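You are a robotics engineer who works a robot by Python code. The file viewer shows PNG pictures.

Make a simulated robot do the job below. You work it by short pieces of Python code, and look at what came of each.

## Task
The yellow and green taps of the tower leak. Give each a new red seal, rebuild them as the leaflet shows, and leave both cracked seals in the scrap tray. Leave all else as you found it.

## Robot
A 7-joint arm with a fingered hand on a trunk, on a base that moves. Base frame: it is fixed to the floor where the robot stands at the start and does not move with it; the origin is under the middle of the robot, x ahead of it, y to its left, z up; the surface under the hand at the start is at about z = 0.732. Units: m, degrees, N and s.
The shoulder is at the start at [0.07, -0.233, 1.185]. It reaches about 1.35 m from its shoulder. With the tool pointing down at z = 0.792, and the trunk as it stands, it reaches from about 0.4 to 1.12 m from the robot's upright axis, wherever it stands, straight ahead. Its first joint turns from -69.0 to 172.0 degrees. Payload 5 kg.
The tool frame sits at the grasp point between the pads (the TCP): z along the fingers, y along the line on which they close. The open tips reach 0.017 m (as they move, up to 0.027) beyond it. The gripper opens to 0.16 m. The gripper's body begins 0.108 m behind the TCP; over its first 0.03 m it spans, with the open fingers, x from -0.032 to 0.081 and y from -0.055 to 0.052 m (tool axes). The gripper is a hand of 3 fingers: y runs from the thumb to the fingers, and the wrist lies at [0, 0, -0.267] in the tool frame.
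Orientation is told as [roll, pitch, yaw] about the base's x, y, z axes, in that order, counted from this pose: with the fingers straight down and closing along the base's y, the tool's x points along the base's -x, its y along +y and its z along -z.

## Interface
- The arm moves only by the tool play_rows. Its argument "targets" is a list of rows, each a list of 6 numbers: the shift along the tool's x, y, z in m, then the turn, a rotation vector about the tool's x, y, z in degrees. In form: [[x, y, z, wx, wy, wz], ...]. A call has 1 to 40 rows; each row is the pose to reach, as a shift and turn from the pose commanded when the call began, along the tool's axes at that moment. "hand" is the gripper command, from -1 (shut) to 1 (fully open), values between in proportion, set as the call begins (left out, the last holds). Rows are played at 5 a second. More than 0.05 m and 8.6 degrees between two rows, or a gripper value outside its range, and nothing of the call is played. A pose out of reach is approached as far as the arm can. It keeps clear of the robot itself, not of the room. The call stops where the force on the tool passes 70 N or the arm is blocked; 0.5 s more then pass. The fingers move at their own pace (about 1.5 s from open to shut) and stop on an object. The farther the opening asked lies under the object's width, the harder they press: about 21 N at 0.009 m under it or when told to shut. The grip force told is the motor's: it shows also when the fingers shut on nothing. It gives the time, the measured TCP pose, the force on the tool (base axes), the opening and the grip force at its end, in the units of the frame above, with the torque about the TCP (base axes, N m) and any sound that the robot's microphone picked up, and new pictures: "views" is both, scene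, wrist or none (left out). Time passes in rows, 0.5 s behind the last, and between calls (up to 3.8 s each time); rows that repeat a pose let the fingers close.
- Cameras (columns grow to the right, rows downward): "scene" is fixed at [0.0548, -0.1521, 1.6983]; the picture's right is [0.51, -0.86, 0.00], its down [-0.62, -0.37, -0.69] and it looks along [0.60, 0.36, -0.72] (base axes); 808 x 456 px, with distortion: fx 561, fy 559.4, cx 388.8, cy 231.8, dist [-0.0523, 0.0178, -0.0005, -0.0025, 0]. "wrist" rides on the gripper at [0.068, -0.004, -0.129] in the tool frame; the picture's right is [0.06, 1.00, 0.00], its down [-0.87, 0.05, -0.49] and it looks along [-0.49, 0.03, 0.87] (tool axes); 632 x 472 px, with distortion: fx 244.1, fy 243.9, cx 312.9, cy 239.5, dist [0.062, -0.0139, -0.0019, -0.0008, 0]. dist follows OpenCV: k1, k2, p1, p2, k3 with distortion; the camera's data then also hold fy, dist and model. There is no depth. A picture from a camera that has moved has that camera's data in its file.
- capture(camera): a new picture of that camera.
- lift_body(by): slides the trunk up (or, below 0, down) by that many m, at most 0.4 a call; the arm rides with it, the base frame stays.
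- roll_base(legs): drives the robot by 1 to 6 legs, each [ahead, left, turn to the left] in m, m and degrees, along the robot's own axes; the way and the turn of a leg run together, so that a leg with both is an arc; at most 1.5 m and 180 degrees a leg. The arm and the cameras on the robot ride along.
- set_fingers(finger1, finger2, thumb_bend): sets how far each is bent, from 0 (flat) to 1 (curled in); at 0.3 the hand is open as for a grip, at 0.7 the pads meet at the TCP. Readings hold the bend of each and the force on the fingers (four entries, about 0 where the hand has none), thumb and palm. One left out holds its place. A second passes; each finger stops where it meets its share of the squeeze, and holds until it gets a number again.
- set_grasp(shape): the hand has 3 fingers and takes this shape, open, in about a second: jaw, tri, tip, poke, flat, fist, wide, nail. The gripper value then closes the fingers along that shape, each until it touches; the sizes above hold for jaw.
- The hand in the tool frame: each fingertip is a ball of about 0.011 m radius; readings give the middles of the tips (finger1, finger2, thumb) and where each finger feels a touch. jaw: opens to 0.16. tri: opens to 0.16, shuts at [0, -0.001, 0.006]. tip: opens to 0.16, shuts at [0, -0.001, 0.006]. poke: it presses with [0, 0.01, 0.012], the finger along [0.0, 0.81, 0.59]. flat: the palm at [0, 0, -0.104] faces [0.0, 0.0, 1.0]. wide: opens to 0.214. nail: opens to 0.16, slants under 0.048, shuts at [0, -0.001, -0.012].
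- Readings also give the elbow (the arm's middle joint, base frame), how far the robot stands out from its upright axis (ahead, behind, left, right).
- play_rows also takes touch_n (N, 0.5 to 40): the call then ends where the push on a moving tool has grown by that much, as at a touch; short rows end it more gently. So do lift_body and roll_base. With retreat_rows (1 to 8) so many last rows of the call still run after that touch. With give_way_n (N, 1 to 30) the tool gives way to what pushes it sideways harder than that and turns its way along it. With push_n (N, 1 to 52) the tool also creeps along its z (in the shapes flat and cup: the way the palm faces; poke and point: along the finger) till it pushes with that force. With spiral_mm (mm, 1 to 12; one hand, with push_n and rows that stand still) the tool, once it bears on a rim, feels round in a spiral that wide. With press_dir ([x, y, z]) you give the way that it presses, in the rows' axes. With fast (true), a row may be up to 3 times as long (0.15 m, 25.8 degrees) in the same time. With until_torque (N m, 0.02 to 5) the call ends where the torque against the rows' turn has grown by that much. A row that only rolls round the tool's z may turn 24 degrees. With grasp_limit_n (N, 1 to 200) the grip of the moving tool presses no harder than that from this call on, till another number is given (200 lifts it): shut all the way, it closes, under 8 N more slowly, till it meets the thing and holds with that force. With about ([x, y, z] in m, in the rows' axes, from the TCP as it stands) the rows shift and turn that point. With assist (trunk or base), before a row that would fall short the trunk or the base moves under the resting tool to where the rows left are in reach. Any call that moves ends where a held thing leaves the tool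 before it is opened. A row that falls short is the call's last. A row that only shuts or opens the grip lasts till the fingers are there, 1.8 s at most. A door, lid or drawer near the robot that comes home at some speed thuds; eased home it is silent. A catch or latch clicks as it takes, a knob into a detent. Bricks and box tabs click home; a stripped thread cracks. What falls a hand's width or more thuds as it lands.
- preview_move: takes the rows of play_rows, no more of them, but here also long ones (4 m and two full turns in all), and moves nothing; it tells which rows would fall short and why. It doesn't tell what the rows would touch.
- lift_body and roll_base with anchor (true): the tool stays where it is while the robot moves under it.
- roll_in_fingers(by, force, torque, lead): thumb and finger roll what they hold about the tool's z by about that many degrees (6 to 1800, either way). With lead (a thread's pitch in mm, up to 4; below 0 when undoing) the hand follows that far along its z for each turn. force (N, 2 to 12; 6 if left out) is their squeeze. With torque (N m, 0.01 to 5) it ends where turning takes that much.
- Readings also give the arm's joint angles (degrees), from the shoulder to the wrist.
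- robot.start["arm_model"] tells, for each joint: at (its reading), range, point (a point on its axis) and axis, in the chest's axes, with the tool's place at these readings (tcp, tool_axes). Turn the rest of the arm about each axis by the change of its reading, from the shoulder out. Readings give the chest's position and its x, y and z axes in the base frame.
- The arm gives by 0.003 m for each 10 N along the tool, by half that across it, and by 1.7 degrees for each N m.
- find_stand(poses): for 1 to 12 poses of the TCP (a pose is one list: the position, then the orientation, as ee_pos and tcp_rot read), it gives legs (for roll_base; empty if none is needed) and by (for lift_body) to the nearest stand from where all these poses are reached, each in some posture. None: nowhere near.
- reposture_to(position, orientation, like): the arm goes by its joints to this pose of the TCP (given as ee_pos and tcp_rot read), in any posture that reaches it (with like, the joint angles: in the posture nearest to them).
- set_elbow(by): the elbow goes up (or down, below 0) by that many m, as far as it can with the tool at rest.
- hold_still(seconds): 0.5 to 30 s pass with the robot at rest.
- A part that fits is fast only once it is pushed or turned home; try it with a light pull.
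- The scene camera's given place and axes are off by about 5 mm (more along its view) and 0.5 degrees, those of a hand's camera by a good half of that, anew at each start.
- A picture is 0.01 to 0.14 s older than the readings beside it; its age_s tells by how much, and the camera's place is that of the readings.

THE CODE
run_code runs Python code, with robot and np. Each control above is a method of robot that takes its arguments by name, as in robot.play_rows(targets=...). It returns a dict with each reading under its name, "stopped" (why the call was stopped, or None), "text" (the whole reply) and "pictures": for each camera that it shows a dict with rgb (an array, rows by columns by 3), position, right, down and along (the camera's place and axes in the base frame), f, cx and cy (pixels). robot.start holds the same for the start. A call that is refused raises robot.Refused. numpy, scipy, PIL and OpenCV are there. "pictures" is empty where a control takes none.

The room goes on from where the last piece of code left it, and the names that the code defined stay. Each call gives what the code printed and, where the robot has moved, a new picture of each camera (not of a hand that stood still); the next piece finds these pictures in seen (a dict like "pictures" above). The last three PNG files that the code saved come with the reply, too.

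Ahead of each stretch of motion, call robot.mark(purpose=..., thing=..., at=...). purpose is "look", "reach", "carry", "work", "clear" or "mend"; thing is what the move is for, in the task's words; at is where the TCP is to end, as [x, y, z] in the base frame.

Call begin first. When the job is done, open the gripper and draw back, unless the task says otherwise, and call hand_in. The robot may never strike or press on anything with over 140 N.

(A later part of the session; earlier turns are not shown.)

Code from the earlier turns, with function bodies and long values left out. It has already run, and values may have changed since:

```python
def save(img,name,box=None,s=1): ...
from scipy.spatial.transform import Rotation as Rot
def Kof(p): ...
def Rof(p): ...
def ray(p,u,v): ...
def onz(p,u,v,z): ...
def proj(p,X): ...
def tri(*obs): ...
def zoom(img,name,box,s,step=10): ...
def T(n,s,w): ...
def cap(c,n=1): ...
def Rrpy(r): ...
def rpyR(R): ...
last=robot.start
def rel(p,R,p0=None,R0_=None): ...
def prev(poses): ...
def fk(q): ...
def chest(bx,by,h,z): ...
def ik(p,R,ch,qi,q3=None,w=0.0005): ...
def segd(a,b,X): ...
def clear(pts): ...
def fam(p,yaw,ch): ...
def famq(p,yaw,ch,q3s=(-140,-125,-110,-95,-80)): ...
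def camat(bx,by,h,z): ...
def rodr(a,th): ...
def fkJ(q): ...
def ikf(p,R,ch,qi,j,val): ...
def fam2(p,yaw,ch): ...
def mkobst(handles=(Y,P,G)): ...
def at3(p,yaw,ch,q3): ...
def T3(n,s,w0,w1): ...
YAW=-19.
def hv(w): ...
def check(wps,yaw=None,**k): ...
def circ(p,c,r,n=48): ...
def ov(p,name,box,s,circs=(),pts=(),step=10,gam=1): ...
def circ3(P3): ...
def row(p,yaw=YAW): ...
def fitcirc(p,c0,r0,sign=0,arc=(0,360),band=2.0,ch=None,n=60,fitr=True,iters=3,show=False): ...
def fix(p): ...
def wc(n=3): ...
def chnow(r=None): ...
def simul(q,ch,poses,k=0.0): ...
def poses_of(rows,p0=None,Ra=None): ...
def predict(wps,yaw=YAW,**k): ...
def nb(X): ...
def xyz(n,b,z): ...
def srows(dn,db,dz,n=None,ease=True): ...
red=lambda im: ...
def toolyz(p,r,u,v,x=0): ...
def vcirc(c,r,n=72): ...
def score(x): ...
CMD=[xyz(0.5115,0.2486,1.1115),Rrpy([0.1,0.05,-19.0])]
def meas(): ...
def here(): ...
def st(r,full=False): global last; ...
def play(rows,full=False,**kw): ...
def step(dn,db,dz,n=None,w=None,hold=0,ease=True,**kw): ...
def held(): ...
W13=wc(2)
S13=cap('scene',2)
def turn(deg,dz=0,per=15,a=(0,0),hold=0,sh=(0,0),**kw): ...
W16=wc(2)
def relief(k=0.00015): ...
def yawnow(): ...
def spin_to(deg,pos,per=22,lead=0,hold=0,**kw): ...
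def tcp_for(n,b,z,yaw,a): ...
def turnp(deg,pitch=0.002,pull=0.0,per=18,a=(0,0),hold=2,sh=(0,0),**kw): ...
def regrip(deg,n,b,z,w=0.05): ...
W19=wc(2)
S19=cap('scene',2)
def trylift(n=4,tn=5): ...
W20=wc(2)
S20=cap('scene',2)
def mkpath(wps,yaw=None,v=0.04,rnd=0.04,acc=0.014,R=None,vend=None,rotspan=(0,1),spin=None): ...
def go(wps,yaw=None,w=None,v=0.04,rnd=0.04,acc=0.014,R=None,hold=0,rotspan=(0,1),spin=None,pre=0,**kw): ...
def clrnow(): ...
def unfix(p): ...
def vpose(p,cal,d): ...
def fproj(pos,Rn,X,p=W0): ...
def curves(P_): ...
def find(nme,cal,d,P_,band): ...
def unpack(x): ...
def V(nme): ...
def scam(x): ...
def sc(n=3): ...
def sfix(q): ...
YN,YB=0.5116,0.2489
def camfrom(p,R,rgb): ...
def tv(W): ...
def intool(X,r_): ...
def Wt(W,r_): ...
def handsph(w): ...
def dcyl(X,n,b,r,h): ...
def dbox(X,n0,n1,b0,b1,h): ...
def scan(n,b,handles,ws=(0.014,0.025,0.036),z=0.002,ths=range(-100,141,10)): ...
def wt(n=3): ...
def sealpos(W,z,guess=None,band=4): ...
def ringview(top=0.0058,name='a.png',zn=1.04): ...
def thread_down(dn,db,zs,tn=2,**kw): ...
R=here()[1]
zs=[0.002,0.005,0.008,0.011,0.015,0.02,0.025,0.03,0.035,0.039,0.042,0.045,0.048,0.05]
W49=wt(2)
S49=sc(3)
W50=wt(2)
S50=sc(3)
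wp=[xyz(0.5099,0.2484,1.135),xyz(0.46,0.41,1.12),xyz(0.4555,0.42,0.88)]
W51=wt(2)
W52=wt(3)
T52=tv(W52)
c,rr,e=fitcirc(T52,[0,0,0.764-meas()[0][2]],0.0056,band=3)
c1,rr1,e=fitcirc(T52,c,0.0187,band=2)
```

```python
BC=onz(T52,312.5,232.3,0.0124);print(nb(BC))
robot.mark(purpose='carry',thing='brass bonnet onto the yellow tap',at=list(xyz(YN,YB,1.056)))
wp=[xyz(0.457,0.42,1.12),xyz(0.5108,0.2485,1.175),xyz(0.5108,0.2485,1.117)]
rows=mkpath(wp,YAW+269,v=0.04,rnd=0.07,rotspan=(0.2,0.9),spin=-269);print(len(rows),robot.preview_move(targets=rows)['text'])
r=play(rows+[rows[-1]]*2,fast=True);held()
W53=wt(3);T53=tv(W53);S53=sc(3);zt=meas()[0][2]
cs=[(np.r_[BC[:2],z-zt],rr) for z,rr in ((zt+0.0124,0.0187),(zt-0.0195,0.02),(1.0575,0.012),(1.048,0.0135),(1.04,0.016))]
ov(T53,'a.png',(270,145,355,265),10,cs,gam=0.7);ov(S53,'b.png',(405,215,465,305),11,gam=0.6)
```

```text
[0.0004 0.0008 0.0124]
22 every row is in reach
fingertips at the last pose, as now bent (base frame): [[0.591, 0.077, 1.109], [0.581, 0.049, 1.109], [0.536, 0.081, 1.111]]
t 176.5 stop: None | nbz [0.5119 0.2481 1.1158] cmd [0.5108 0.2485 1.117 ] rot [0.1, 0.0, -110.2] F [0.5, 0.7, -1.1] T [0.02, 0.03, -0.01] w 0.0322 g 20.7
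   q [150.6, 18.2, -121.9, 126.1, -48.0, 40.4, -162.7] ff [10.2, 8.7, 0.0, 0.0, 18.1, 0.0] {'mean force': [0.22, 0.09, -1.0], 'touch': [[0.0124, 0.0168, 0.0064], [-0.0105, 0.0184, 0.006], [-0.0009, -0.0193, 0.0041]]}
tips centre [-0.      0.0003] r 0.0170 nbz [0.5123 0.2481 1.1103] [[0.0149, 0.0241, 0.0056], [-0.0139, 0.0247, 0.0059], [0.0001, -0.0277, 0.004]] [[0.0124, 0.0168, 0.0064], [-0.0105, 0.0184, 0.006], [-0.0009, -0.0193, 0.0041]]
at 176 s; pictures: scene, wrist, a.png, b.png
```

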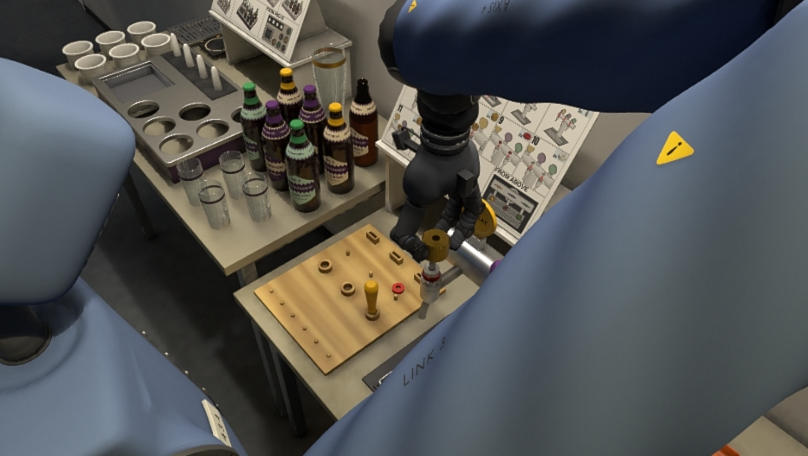

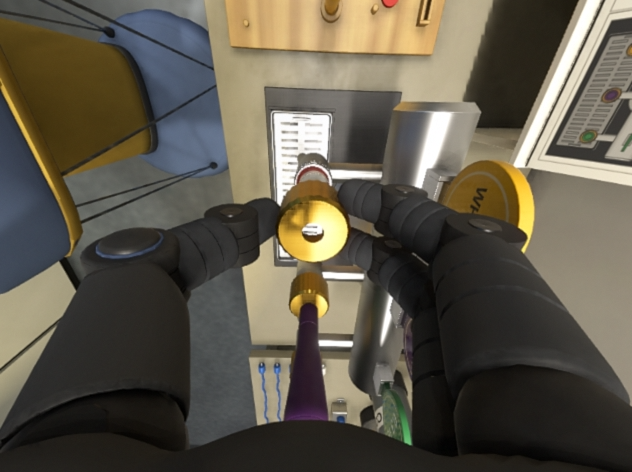

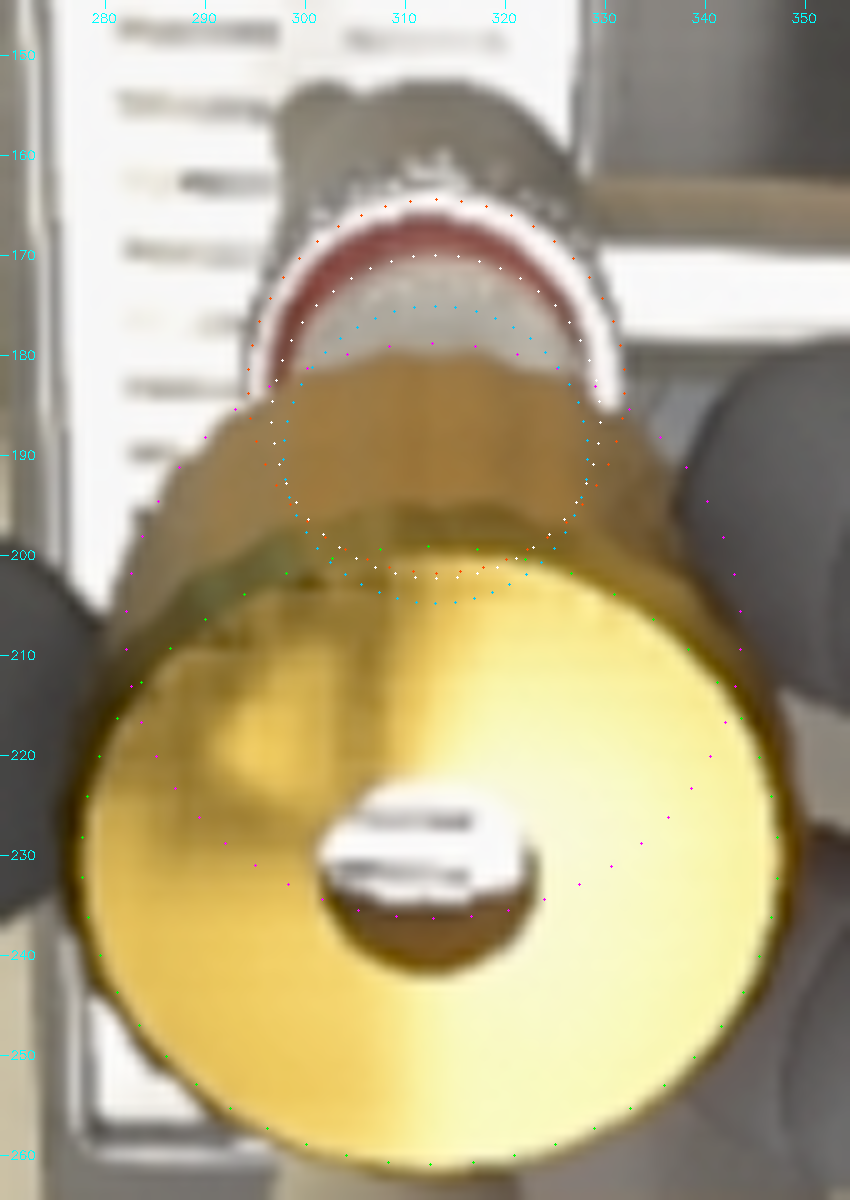

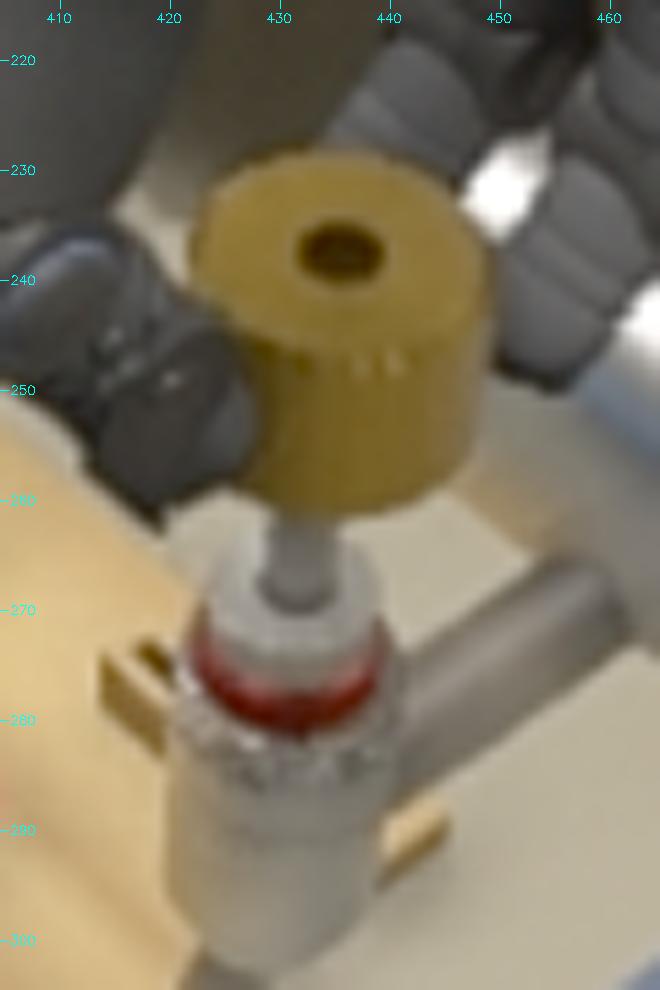

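```python
r=thread_down(-0.0004,0.001,[0.004,0.009,0.014,0.019,0.024,0.028,0.031,0.034,0.038,0.043,0.048,0.052,0.055,0.058,0.061,0.064,0.067],tn=4);held()
W54=wt(3);T54=tv(W54);S54=sc(3)
ov(T54,'a.png',(270,155,355,275),9,gam=0.7)
save(np.hstack([S13['rgb'][235:305,400:470],S20['rgb'][235:305,400:470],S54['rgb'][235:305,400:470]]),'b.png',s=7)
```

```text
t 180.1 stop: stopped in row 16: the force on the tool changed by as much as was asked; the commanded pose now lies on the row's line, as far along as the tool got | nbz [0.509  0.248  1.0611] cmd [0.5104 0.2495 1.0611] rot [0.2, 0.0, -110.2] F [0.0, -0.8, 1.2] T [-0.02, -0.01, 0.0] w 0.0322 g 21.0
   q [146.1, 17.4, -122.5, 128.6, -47.2, 33.9, -160.8] ff [10.7, 9.5, 0.0, 0.0, 18.5, 0.1] {'touch': [[0.012, 0.0175, 0.0064], [-0.0113, 0.0184, 0.0058], [-0.0006, -0.0197, 0.0047]]}
tips centre [-0.      0.0003] r 0.0170 nbz [0.5094 0.248  1.0556] [[0.0149, 0.0241, 0.0056], [-0.0139, 0.0247, 0.0059], [0.0001, -0.0277, 0.004]] [[0.012, 0.0175, 0.0064], [-0.0113, 0.0184, 0.0058], [-0.0006, -0.0197, 0.0047]]
at 180 s; pictures: scene, wrist, a.png, b.png
```

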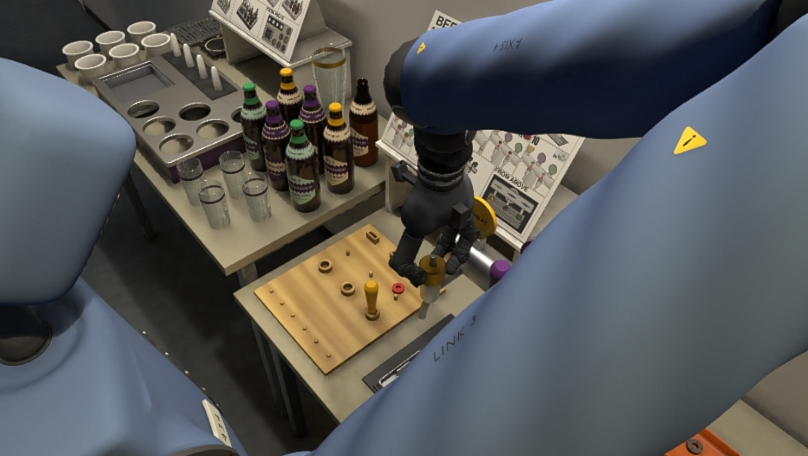

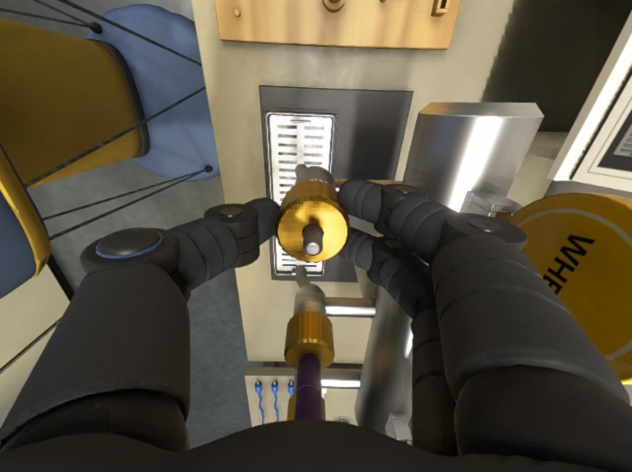

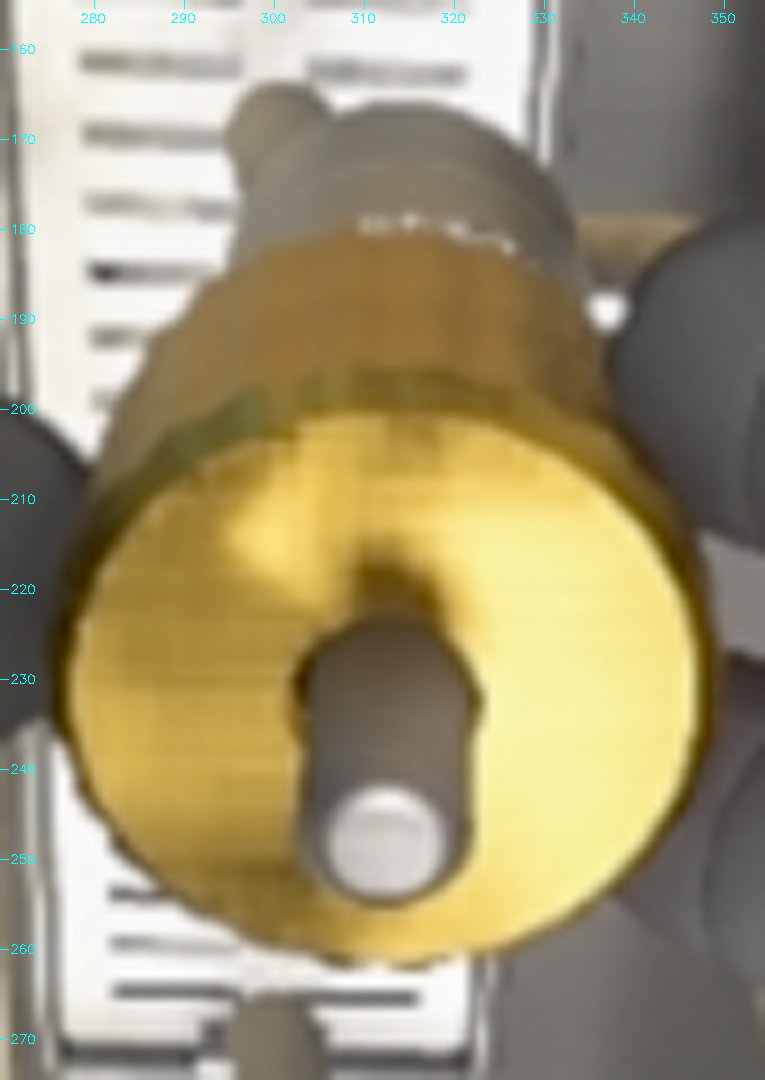

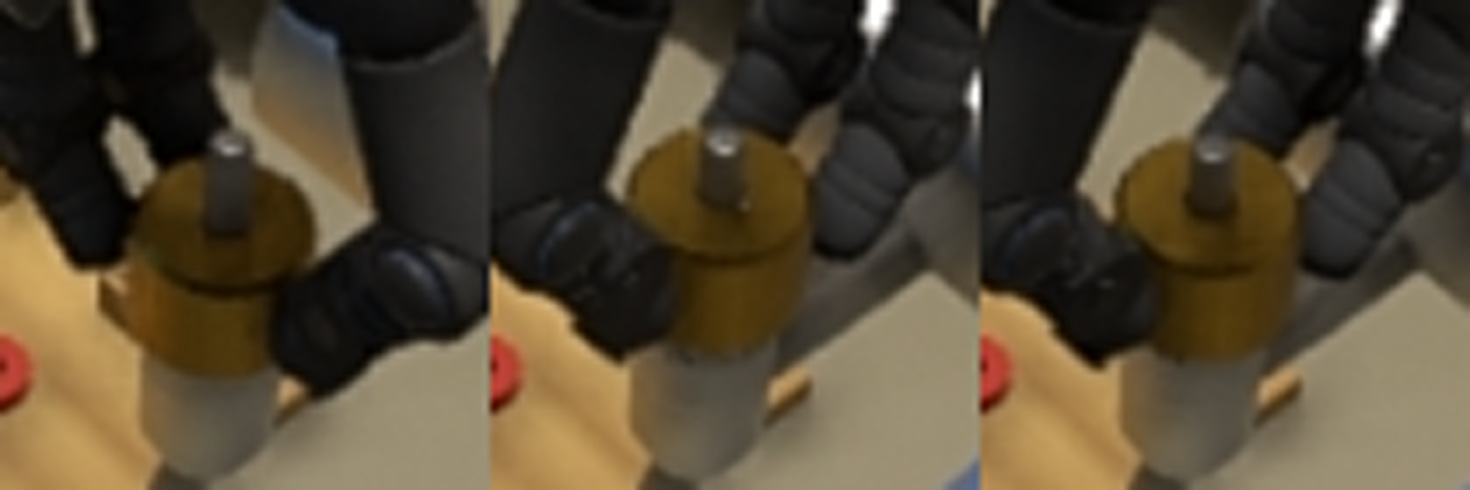

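```python
for nme,W,zt_ in (('W19',W19,1.0577),('W20',W20,1.0603),('W16',W16,1.0536),('W54',W54,1.0611)):
    T=tv(W);c,rr,e=fitcirc(T,[0.0005,0.0005,1.0-zt_],0.0155,arc=(115,235),band=3,fitr=False);c2,rr2,e2=fitcirc(T,[0.0005,0.0005,0.008 if nme!='W54' else 0.0124],0.0187,band=3);print(nme,nb(c),e,nb(c2),rr2)
im=np.hstack([W['rgb'][155:275,270:355] for W in (W19,W20,W54)]);save((255*(im/255.)**0.7).astype(np.uint8),'a.png',s=6)
```

```text
W19 [-0.0013  0.0008 -0.0577] 0.10092694035697468 [0.0009 0.0012 0.008 ] 0.01886096260177062
W20 [-0.0014 -0.     -0.0603] 0.07372021478163401 [0.002  0.0014 0.008 ] 0.01922447740811216
W16 [ 0.0012  0.0029 -0.0536] 0.6416877152065351 [-0.0001  0.0016  0.008 ] 0.019178200418513522
W54 [-0.0026  0.0016 -0.0611] 0.19202590999103913 [0.0011 0.0005 0.0124] 0.018861882399395898
at 180 s; pictures: a.png
```

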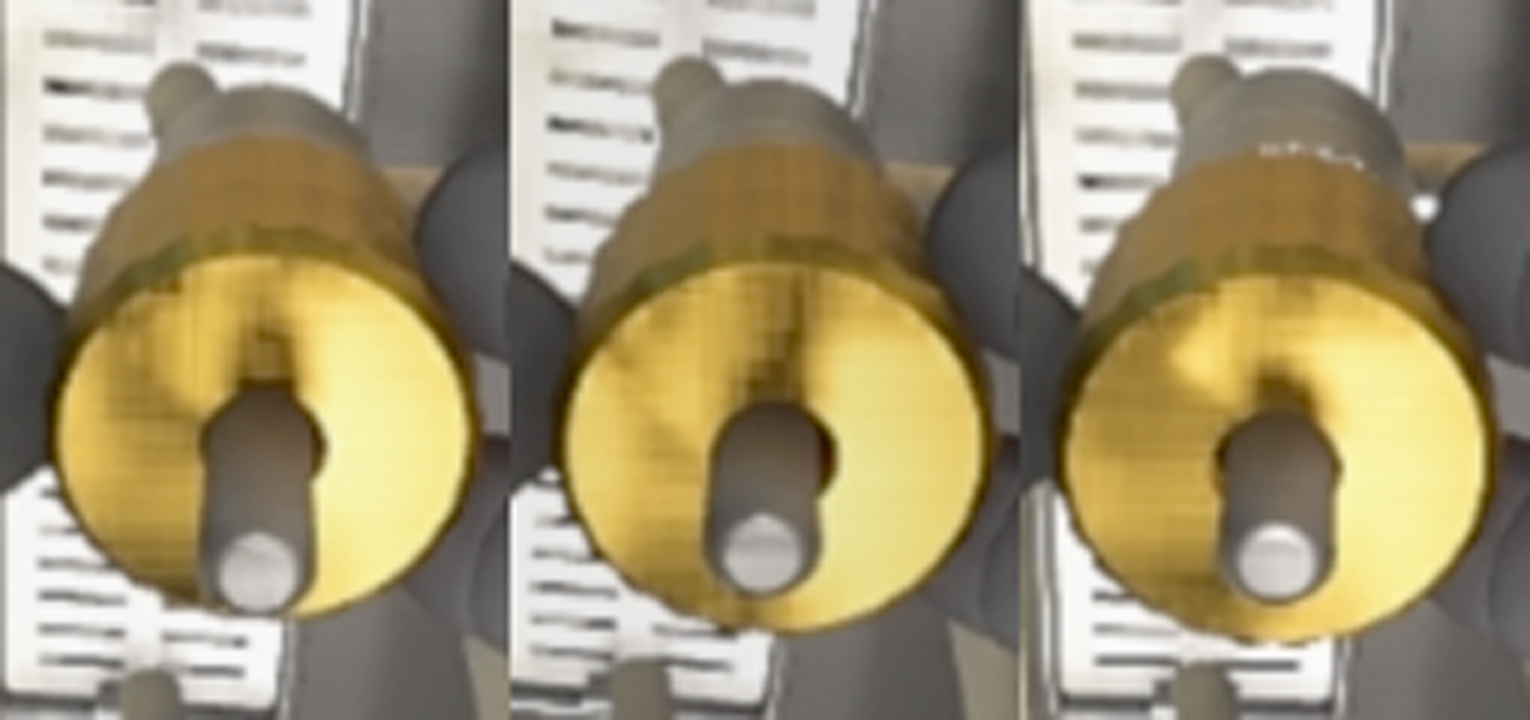

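```python
r=thread_down(0.0015,0.0012,[-0.0005,-0.0003,0.001,0.0025,0.004,0.0055,0.007,0.0085,0.01],tn=4);held()
W55=wt(3);S55=sc(3)
im=np.hstack([W['rgb'][155:275,270:355] for W in (W19,W54,W55)]);save((255*(im/255.)**0.7).astype(np.uint8),'a.png',s=6)
save(np.hstack([S19['rgb'][235:305,400:470],S54['rgb'][235:305,400:470],S55['rgb'][235:305,400:470]]),'b.png',s=7)
```

```text
t 182.1 stop: stopped in row 8: the force on the tool changed by as much as was asked; the commanded pose now lies on the row's line, as far along as the tool got | nbz [0.5116 0.2495 1.0565] cmd [0.5119 0.2507 1.0565] rot [0.1, 0.1, -110.2] F [-0.8, 1.6, 0.0] T [0.02, 0.0, 0.0] w 0.0321 g 21.5
   q [145.5, 17.2, -122.5, 128.4, -47.2, 33.5, -160.8] ff [11.3, 8.9, 0.1, 0.1, 19.7, 0.0] {'touch': [[0.0122, 0.0165, 0.0057], [-0.0106, 0.0174, 0.0049], [-0.0012, -0.0203, 0.0055]]}
tips centre [-0.0014 -0.0007] r 0.0172 nbz [0.511  0.2481 1.051 ] [[0.0149, 0.0224, 0.006], [-0.0148, 0.0242, 0.0053], [-0.0005, -0.0289, 0.005]] [[0.0122, 0.0165, 0.0057], [-0.0106, 0.0174, 0.0049], [-0.0012, -0.0203, 0.0055]]
at 182 s; pictures: scene, wrist, a.png, b.png
```

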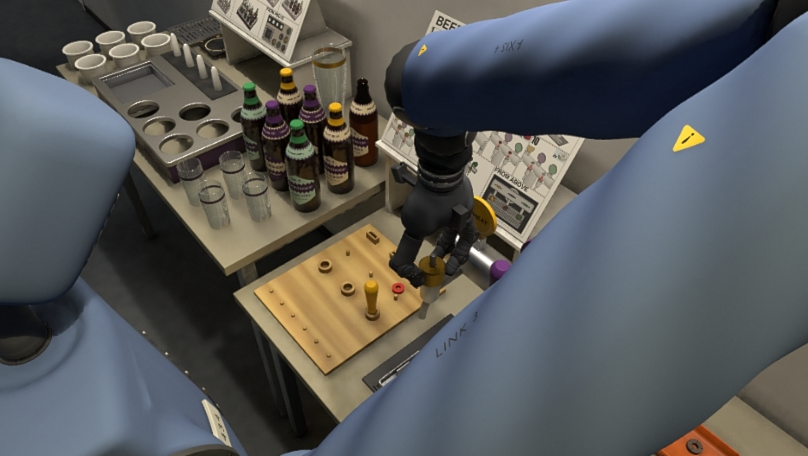

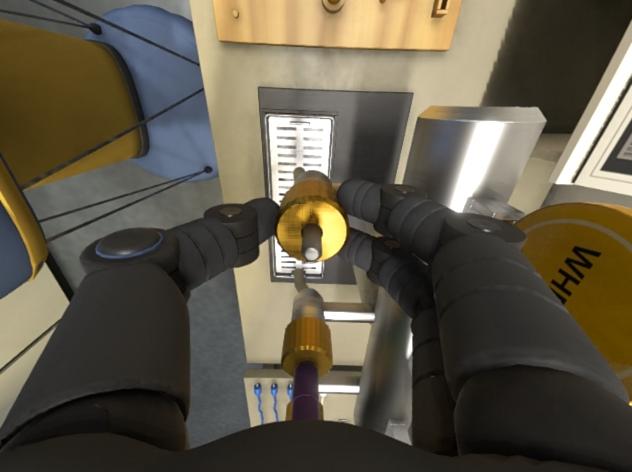

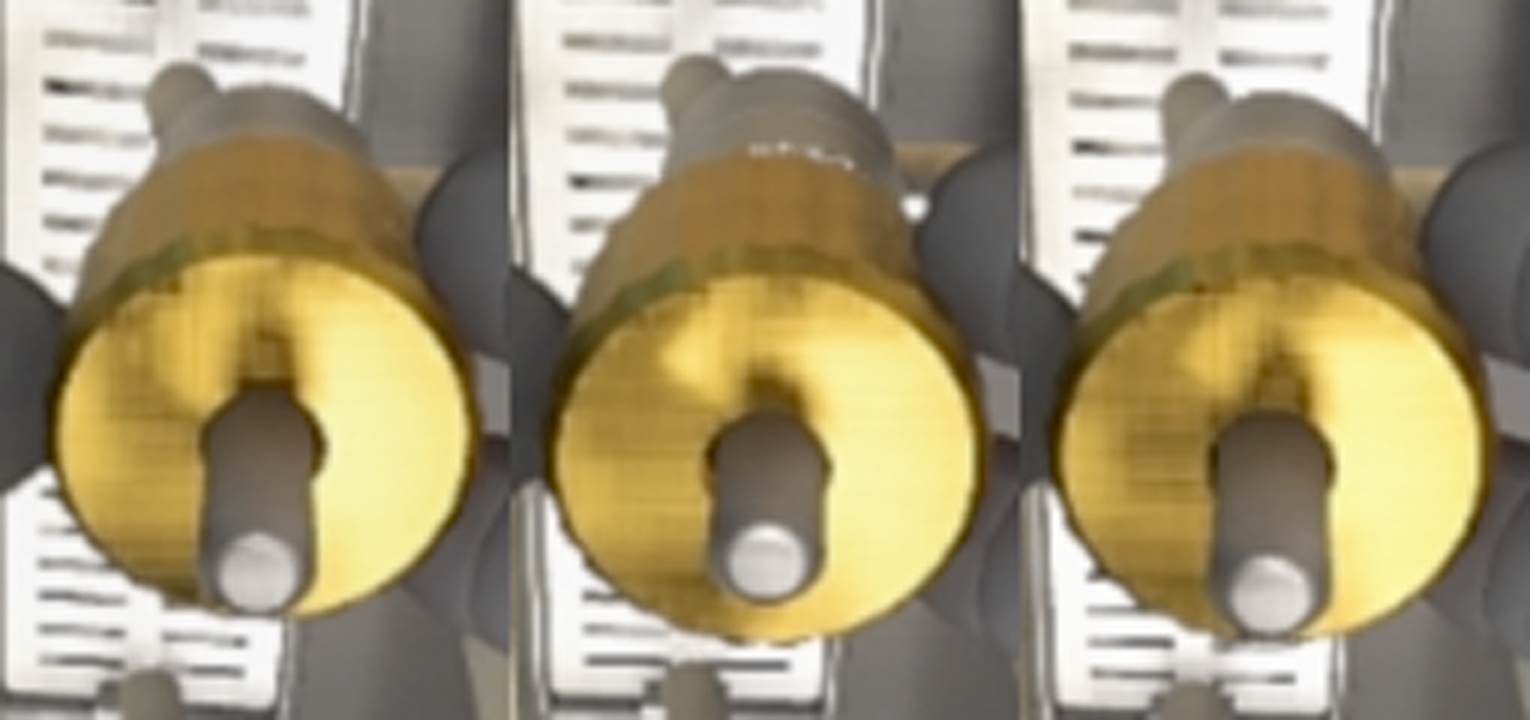

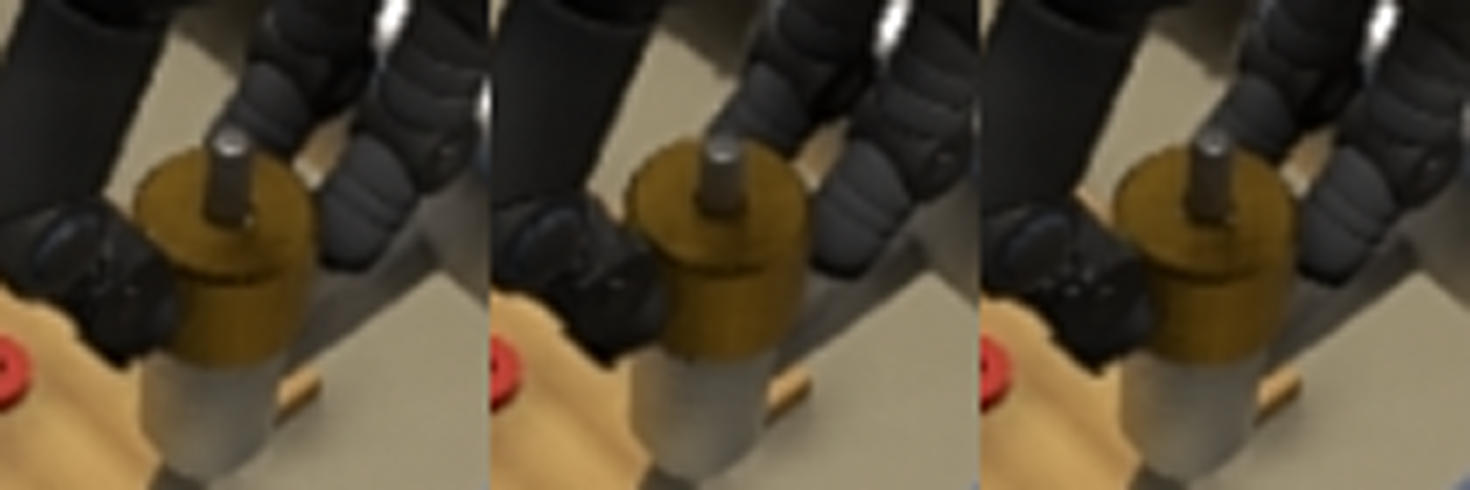

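```python
robot.mark(purpose='work',thing='screw the brass bonnet onto the yellow tap',at=list(xyz(YN,YB,1.052)))
def screw(deg,a=(0,0.0003),sh=(0,0),per=18,push=4,tq=0.5,pitch=0.0015):
    n=int(np.ceil(abs(deg)/per));a=np.array([a[0],a[1],0.]);rows=[];s0=here()[1].T@xyz(sh[0],sh[1],0)
    for i in range(1,n+1):
        Rz=Rot.from_euler('z',deg*i/n,degrees=True).as_matrix();s=a-Rz@a+s0*min(1,i/6)
        rows.append([s[0],s[1],pitch*deg/360*i/n,0,0,deg*i/n])
    return play(rows,push_n=push,until_torque=tq,full=False)
r=screw(320,a=(-0.0007,0.0),sh=(-0.0006,-0.001));held();print(r['text'].split('\n')[-3:])
W56=wt(2);S56=sc(3)
save(np.hstack([S13['rgb'][235:305,400:470],S55['rgb'][235:305,400:470],S56['rgb'][235:305,400:470]]),'b.png',s=7)
```

```text
t 187.1 stop: None | nbz [0.5117 0.2496 1.0543] cmd [0.5108 0.2495 1.0543] rot [0.4, 0.0, -70.2] F [-4.1, 4.1, 1.6] T [0.03, 0.04, 0.06] w 0.0317 g 21.5
   q [124.8, 24.1, -97.7, 127.7, -75.2, 28.6, 155.7] ff [12.6, 8.5, 0.1, 0.0, 20.1, 0.1] {'touch': [[0.0123, 0.0167, 0.0058], [-0.0107, 0.0184, 0.0049], [-0.0012, -0.0189, 0.0044]]}
tips centre [-0.0003  0.0004] r 0.0175 nbz [0.5123 0.2496 1.0488] [[0.015, 0.0244, 0.0059], [-0.0155, 0.0245, 0.0057], [0.0003, -0.0281, 0.0054]] [[0.0123, 0.0167, 0.0058], [-0.0107, 0.0184, 0.0049], [-0.0012, -0.0189, 0.0044]]
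['stands out: [0.606, 0.28, 0.28, 0.511]', 'chest position: [0.0675, 0.2479, 1.1837]', 'chest axes: [[0.9415, -0.3369, -0.0033], [0.3369, 0.9415, 0.0024], [0.0023, -0.0034, 1.0]]']
at 187 s; pictures: scene, wrist, b.png
```

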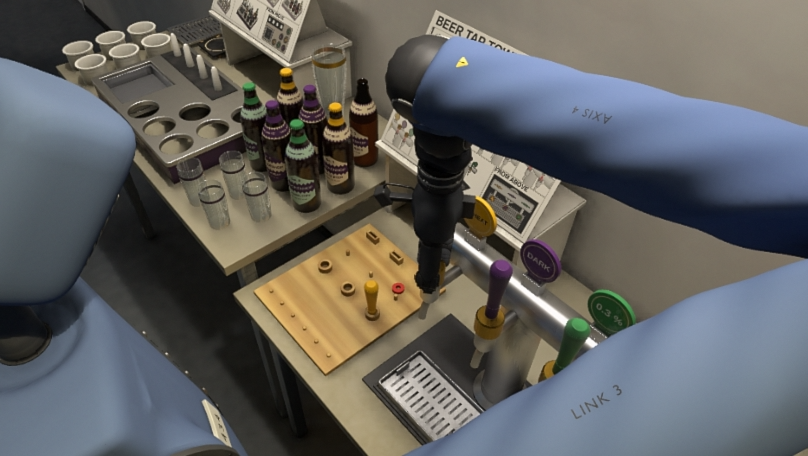

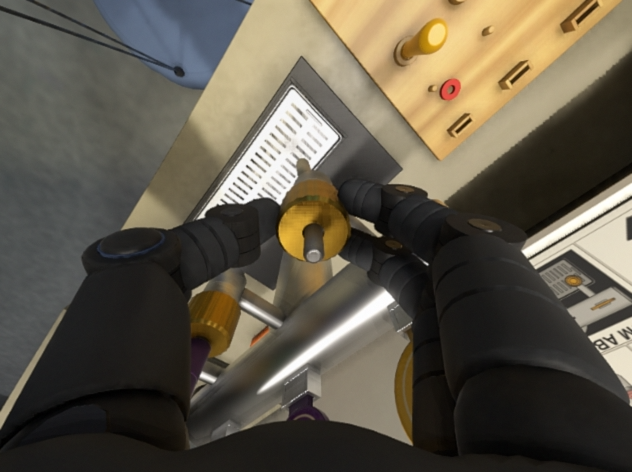

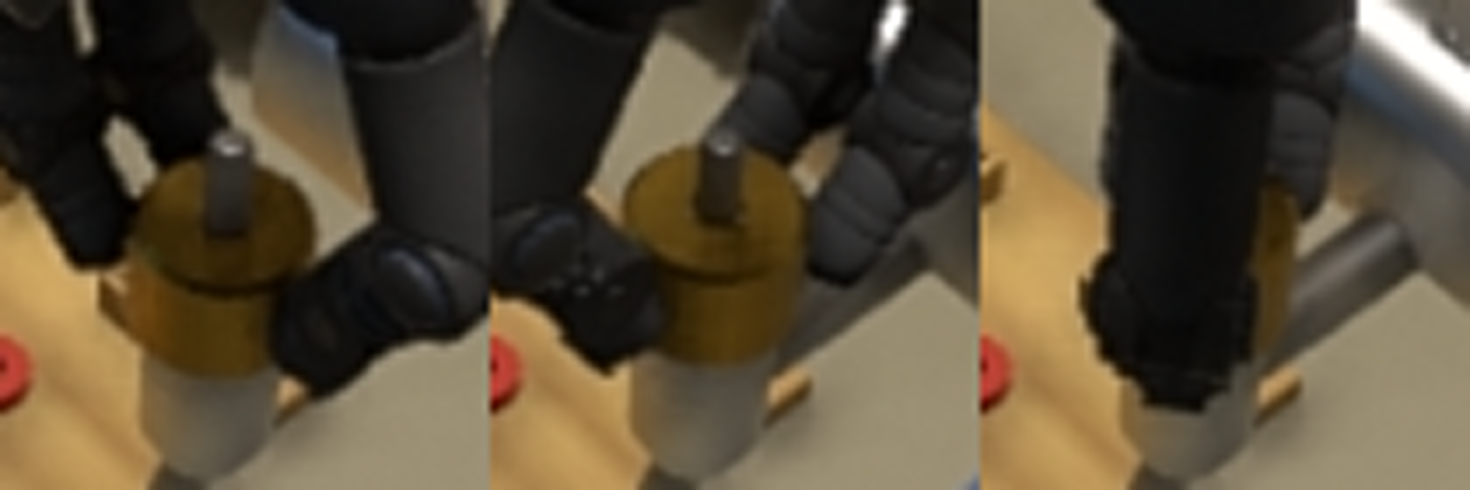

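```python
def gap(W):
    T=tv(W);c,rr,e=fitcirc(T,[0.0005,0.0005,0.011],0.0187,band=3);return proj(T,c)[0],rr
tot=320
for k in range(2):
    regrip(-322,YN-0.0008,YB-0.0003,meas()[0][2]+0.0003)
    y0=yawnow();r=screw(322,a=(0,0.0004),tq=0.3,per=20);held();tot+=322 if not r['stopped'] else (y0-r['tcp_rot'][2])%360;print('total',tot)
    if r['stopped']: break
W57=wt(2)
im=np.hstack([W['rgb'][155:275,270:355] for W in (W13,W56,W57)]);save((255*(im/255.)**0.7).astype(np.uint8),'a.png',s=6)
```

```text
t 192.4 stop: None | nbz [0.5107 0.2479 1.0523] cmd [0.5101 0.2486 1.0546] rot [-0.1, 0.2, -108.0] F [0.4, -0.6, -1.1] T [0.02, 0.01, -0.01] w 0.0504 g 0.0
   q [139.7, 20.4, -115.9, 128.5, -55.5, 32.0, -164.2] ff [0.1, 0.0, 0.0, 0.0, 0.0, 0.0] 
t 193.9 stop: None | nbz [0.5105 0.245  1.0527] cmd [0.5101 0.2486 1.0546] rot [0.0, 0.2, -107.9] F [0.0, -0.5, 0.2] T [0.0, -0.04, 0.02] w 0.0314 g 14.7
   q [139.8, 20.4, -115.8, 128.5, -55.5, 32.0, -164.2] ff [6.0, 6.6, 0.1, 0.0, 12.8, 0.0] {'mean force': [0.06, -0.14, 0.05], 'touch': [[0.0109, 0.0196, 0.0062], [-0.0112, 0.0167, 0.0068], [0.0013, -0.0191, 0.0047]]}
tips centre [0.0024 0.0009] r 0.0177 nbz [0.5114 0.2474 1.0472] [[0.0153, 0.0265, 0.0057], [-0.0146, 0.024, 0.0058], [0.0002, -0.0277, 0.0051]] [[0.0109, 0.0196, 0.0062], [-0.0112, 0.0167, 0.0068], [0.0013, -0.0191, 0.0047]]
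t 199.0 stop: None | nbz [0.5106 0.2465 1.0503] cmd [0.5102 0.2483 1.0503] rot [0.2, -0.2, -70.4] F [1.6, -0.4, 2.2] T [0.01, -0.03, 0.02] w 0.0312 g 20.3
   q [121.0, 24.5, -93.5, 127.6, -79.8, 27.6, 155.5] ff [11.4, 11.9, 0.0, 0.1, 20.0, 0.0] {'touch': [[0.0117, 0.0197, 0.0056], [-0.0117, 0.0175, 0.006], [0.0008, -0.018, 0.0058]]}
tips centre [0.0024 0.0018] r 0.0170 nbz [0.5105 0.2496 1.0448] [[0.0156, 0.0265, 0.0057], [-0.0146, 0.024, 0.0058], [0.0006, -0.0262, 0.0047]] [[0.0117, 0.0197, 0.0056], [-0.0117, 0.0175, 0.006], [0.0008, -0.018, 0.0058]]
total 642
t 203.9 stop: None | nbz [0.51   0.2469 1.0506] cmd [0.5101 0.2486 1.0506] rot [-0.1, 0.1, -108.2] F [-0.6, 0.3, -0.1] T [0.02, -0.01, 0.01] w 0.0501 g 0.1
   q [135.3, 21.9, -110.7, 128.3, -61.5, 31.1, -165.0] ff [0.0, 0.1, 0.0, 0.1, 0.0, 0.0] 
t 205.4 stop: None | nbz [0.5109 0.2468 1.0497] cmd [0.5101 0.2486 1.0506] rot [-0.1, 0.1, -108.2] F [-0.5, -1.1, 0.6] T [0.03, 0.01, 0.01] w 0.033 g 14.6
   q [135.3, 21.9, -110.7, 128.4, -61.5, 30.9, -164.8] ff [4.4, 3.7, 0.1, 0.0, 9.3, 0.0] {'mean force': [-0.38, -0.09, 0.07], 'touch': [[0.0122, 0.0195, 0.0063], [-0.0077, 0.0179, 0.0052], [0.0018, -0.0189, 0.0049]]}
tips centre [0.0026 0.0011] r 0.0184 nbz [0.5119 0.2494 1.0442] [[0.0142, 0.028, 0.0058], [-0.0155, 0.0242, 0.0061], [0.0002, -0.0282, 0.0049]] [[0.0122, 0.0195, 0.0063], [-0.0077, 0.0179, 0.0052], [0.0018, -0.0189, 0.0049]]
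t 210.4 stop: None | nbz [0.5113 0.2452 1.0468] cmd [0.5102 0.2483 1.0468] rot [0.2, -0.2, -70.0] F [3.2, -5.1, 5.6] T [0.03, -0.05, 0.03] w 0.0334 g 20.6
   q [118.1, 24.5, -90.5, 127.6, -83.1, 26.5, 154.9] ff [12.0, 10.7, 0.0, 0.1, 19.3, 0.1] {'touch': [[0.0129, 0.0202, 0.0056], [-0.0088, 0.018, 0.0061], [0.0022, -0.019, 0.0039]]}
tips centre [0.0034 0.001 ] r 0.0177 nbz [0.51   0.2485 1.0413] [[0.0156, 0.027, 0.0057], [-0.0147, 0.0233, 0.0057], [-0.0009, -0.0274, 0.0037]] [[0.0129, 0.0202, 0.0056], [-0.0088, 0.018, 0.0061], [0.0022, -0.019, 0.0039]]
total 964
at 210 s; pictures: scene, wrist, a.png
```

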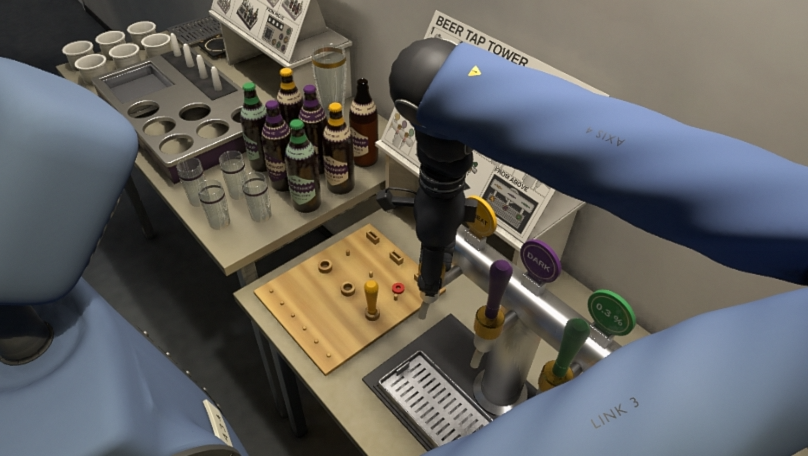

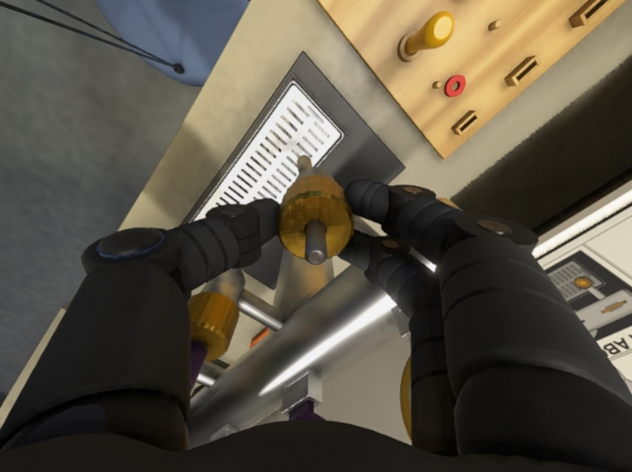

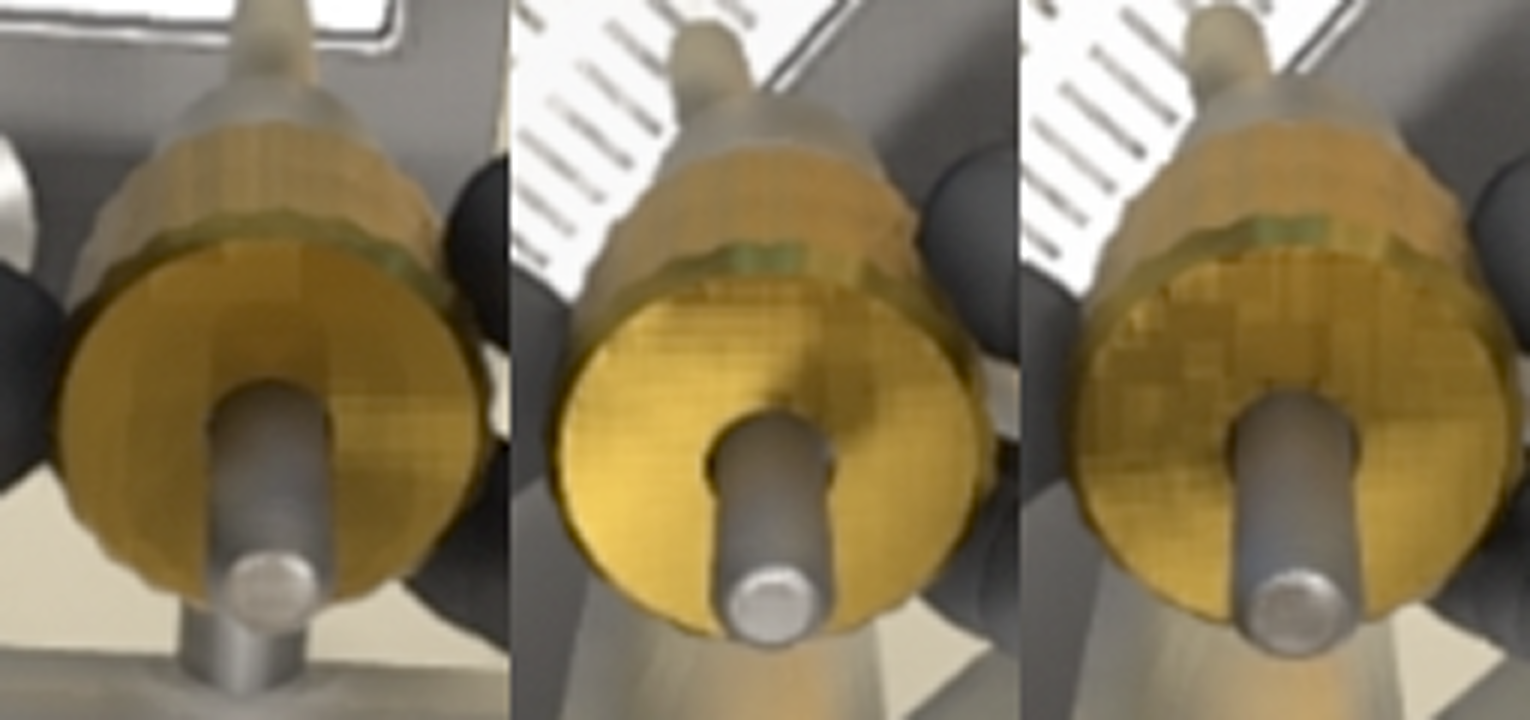

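```python
regrip(-322,YN-0.0008,YB+0.0015,1.053)
c,_=circ3(last['fingertips'])
y0=yawnow();r=screw(322,a=(float(c[0])*0.5,0.0005),tq=0.28,per=11,push=3);held();print('turned',(y0-r['tcp_rot'][2])%360,r['text'][-300:])
W58=wt(2);S58=sc(3)
im=np.hstack([W['rgb'][155:275,270:355] for W in (W13,W57,W58)]);save((255*(im/255.)**0.7).astype(np.uint8),'a.png',s=6)
save(np.hstack([S13['rgb'][235:305,400:470],S58['rgb'][235:305,400:470]]),'b.png',s=9)
```

```text
t 214.4 stop: None | nbz [0.5094 0.2499 1.0522] cmd [0.5101 0.2504 1.053 ] rot [-0.2, 0.1, -107.9] F [0.5, -1.0, -1.4] T [-0.05, -0.03, 0.02] w 0.0489 g 0.0
   q [131.9, 22.7, -106.3, 127.9, -66.1, 30.6, -165.6] ff [0.0, 0.0, 0.0, 0.0, 0.0, 0.0] 
t 216.7 stop: None | nbz [0.5096 0.2483 1.0515] cmd [0.5101 0.2504 1.053 ] rot [-0.2, 0.1, -108.3] F [0.3, -0.8, -0.4] T [-0.04, -0.03, -0.01] w 0.0325 g 18.6
   q [131.9, 22.7, -106.3, 128.0, -66.2, 30.5, -165.2] ff [8.1, 6.3, 0.0, 0.1, 13.3, 0.0] {'mean force': [0.27, 0.01, 0.1], 'touch': [[0.0123, 0.0182, 0.0064], [-0.0103, 0.0188, 0.0065], [-0.002, -0.0198, 0.0038]]}
tips centre [-0.0007  0.0002] r 0.0180 nbz [0.5098 0.2476 1.046 ] [[0.0148, 0.0247, 0.0061], [-0.015, 0.0254, 0.006], [-0.001, -0.0288, 0.0052]] [[0.0123, 0.0182, 0.0064], [-0.0103, 0.0188, 0.0065], [-0.002, -0.0198, 0.0038]]
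t 219.6 stop: stopped in row 11: the torque grew by the amount asked; the commanded pose is now the measured one | nbz [0.5126 0.2497 1.0507] cmd [0.5111 0.2504 1.0507] rot [-0.2, 0.1, 142.6] F [-0.5, 1.7, 0.3] T [-0.07, -0.01, 0.0] w 0.0325 g 21.5
   q [125.6, 23.8, -99.0, 127.6, -74.0, 28.7, -56.9] ff [12.5, 9.7, 0.0, 0.0, 20.3, 0.0] {'touch': [[0.0123, 0.0178, 0.0062], [-0.0103, 0.0187, 0.0065], [-0.0013, -0.0196, 0.0033]]}
tips centre [-0.0007  0.0007] r 0.0176 nbz [0.5118 0.2494 1.0452] [[0.0148, 0.0247, 0.0061], [-0.0158, 0.0249, 0.0061], [0.0008, -0.0279, 0.0031]] [[0.0123, 0.0178, 0.0062], [-0.0103, 0.0187, 0.0065], [-0.0013, -0.0196, 0.0033]]
turned 109.40000000000006 ading: [0.0657, 0.2486, -19.6]
stands out: [0.621, 0.28, 0.28, 0.509]
chest position: [0.0665, 0.2473, 1.1845]
chest axes: [[0.9415, -0.3371, -0.0038], [0.3371, 0.9415, 0.0024], [0.0028, -0.0036, 1.0]]
stopped in row 11: the torque grew by the amount asked; the commanded pose is now the measured one
at 220 s; pictures: scene, wrist, a.png, b.png
```

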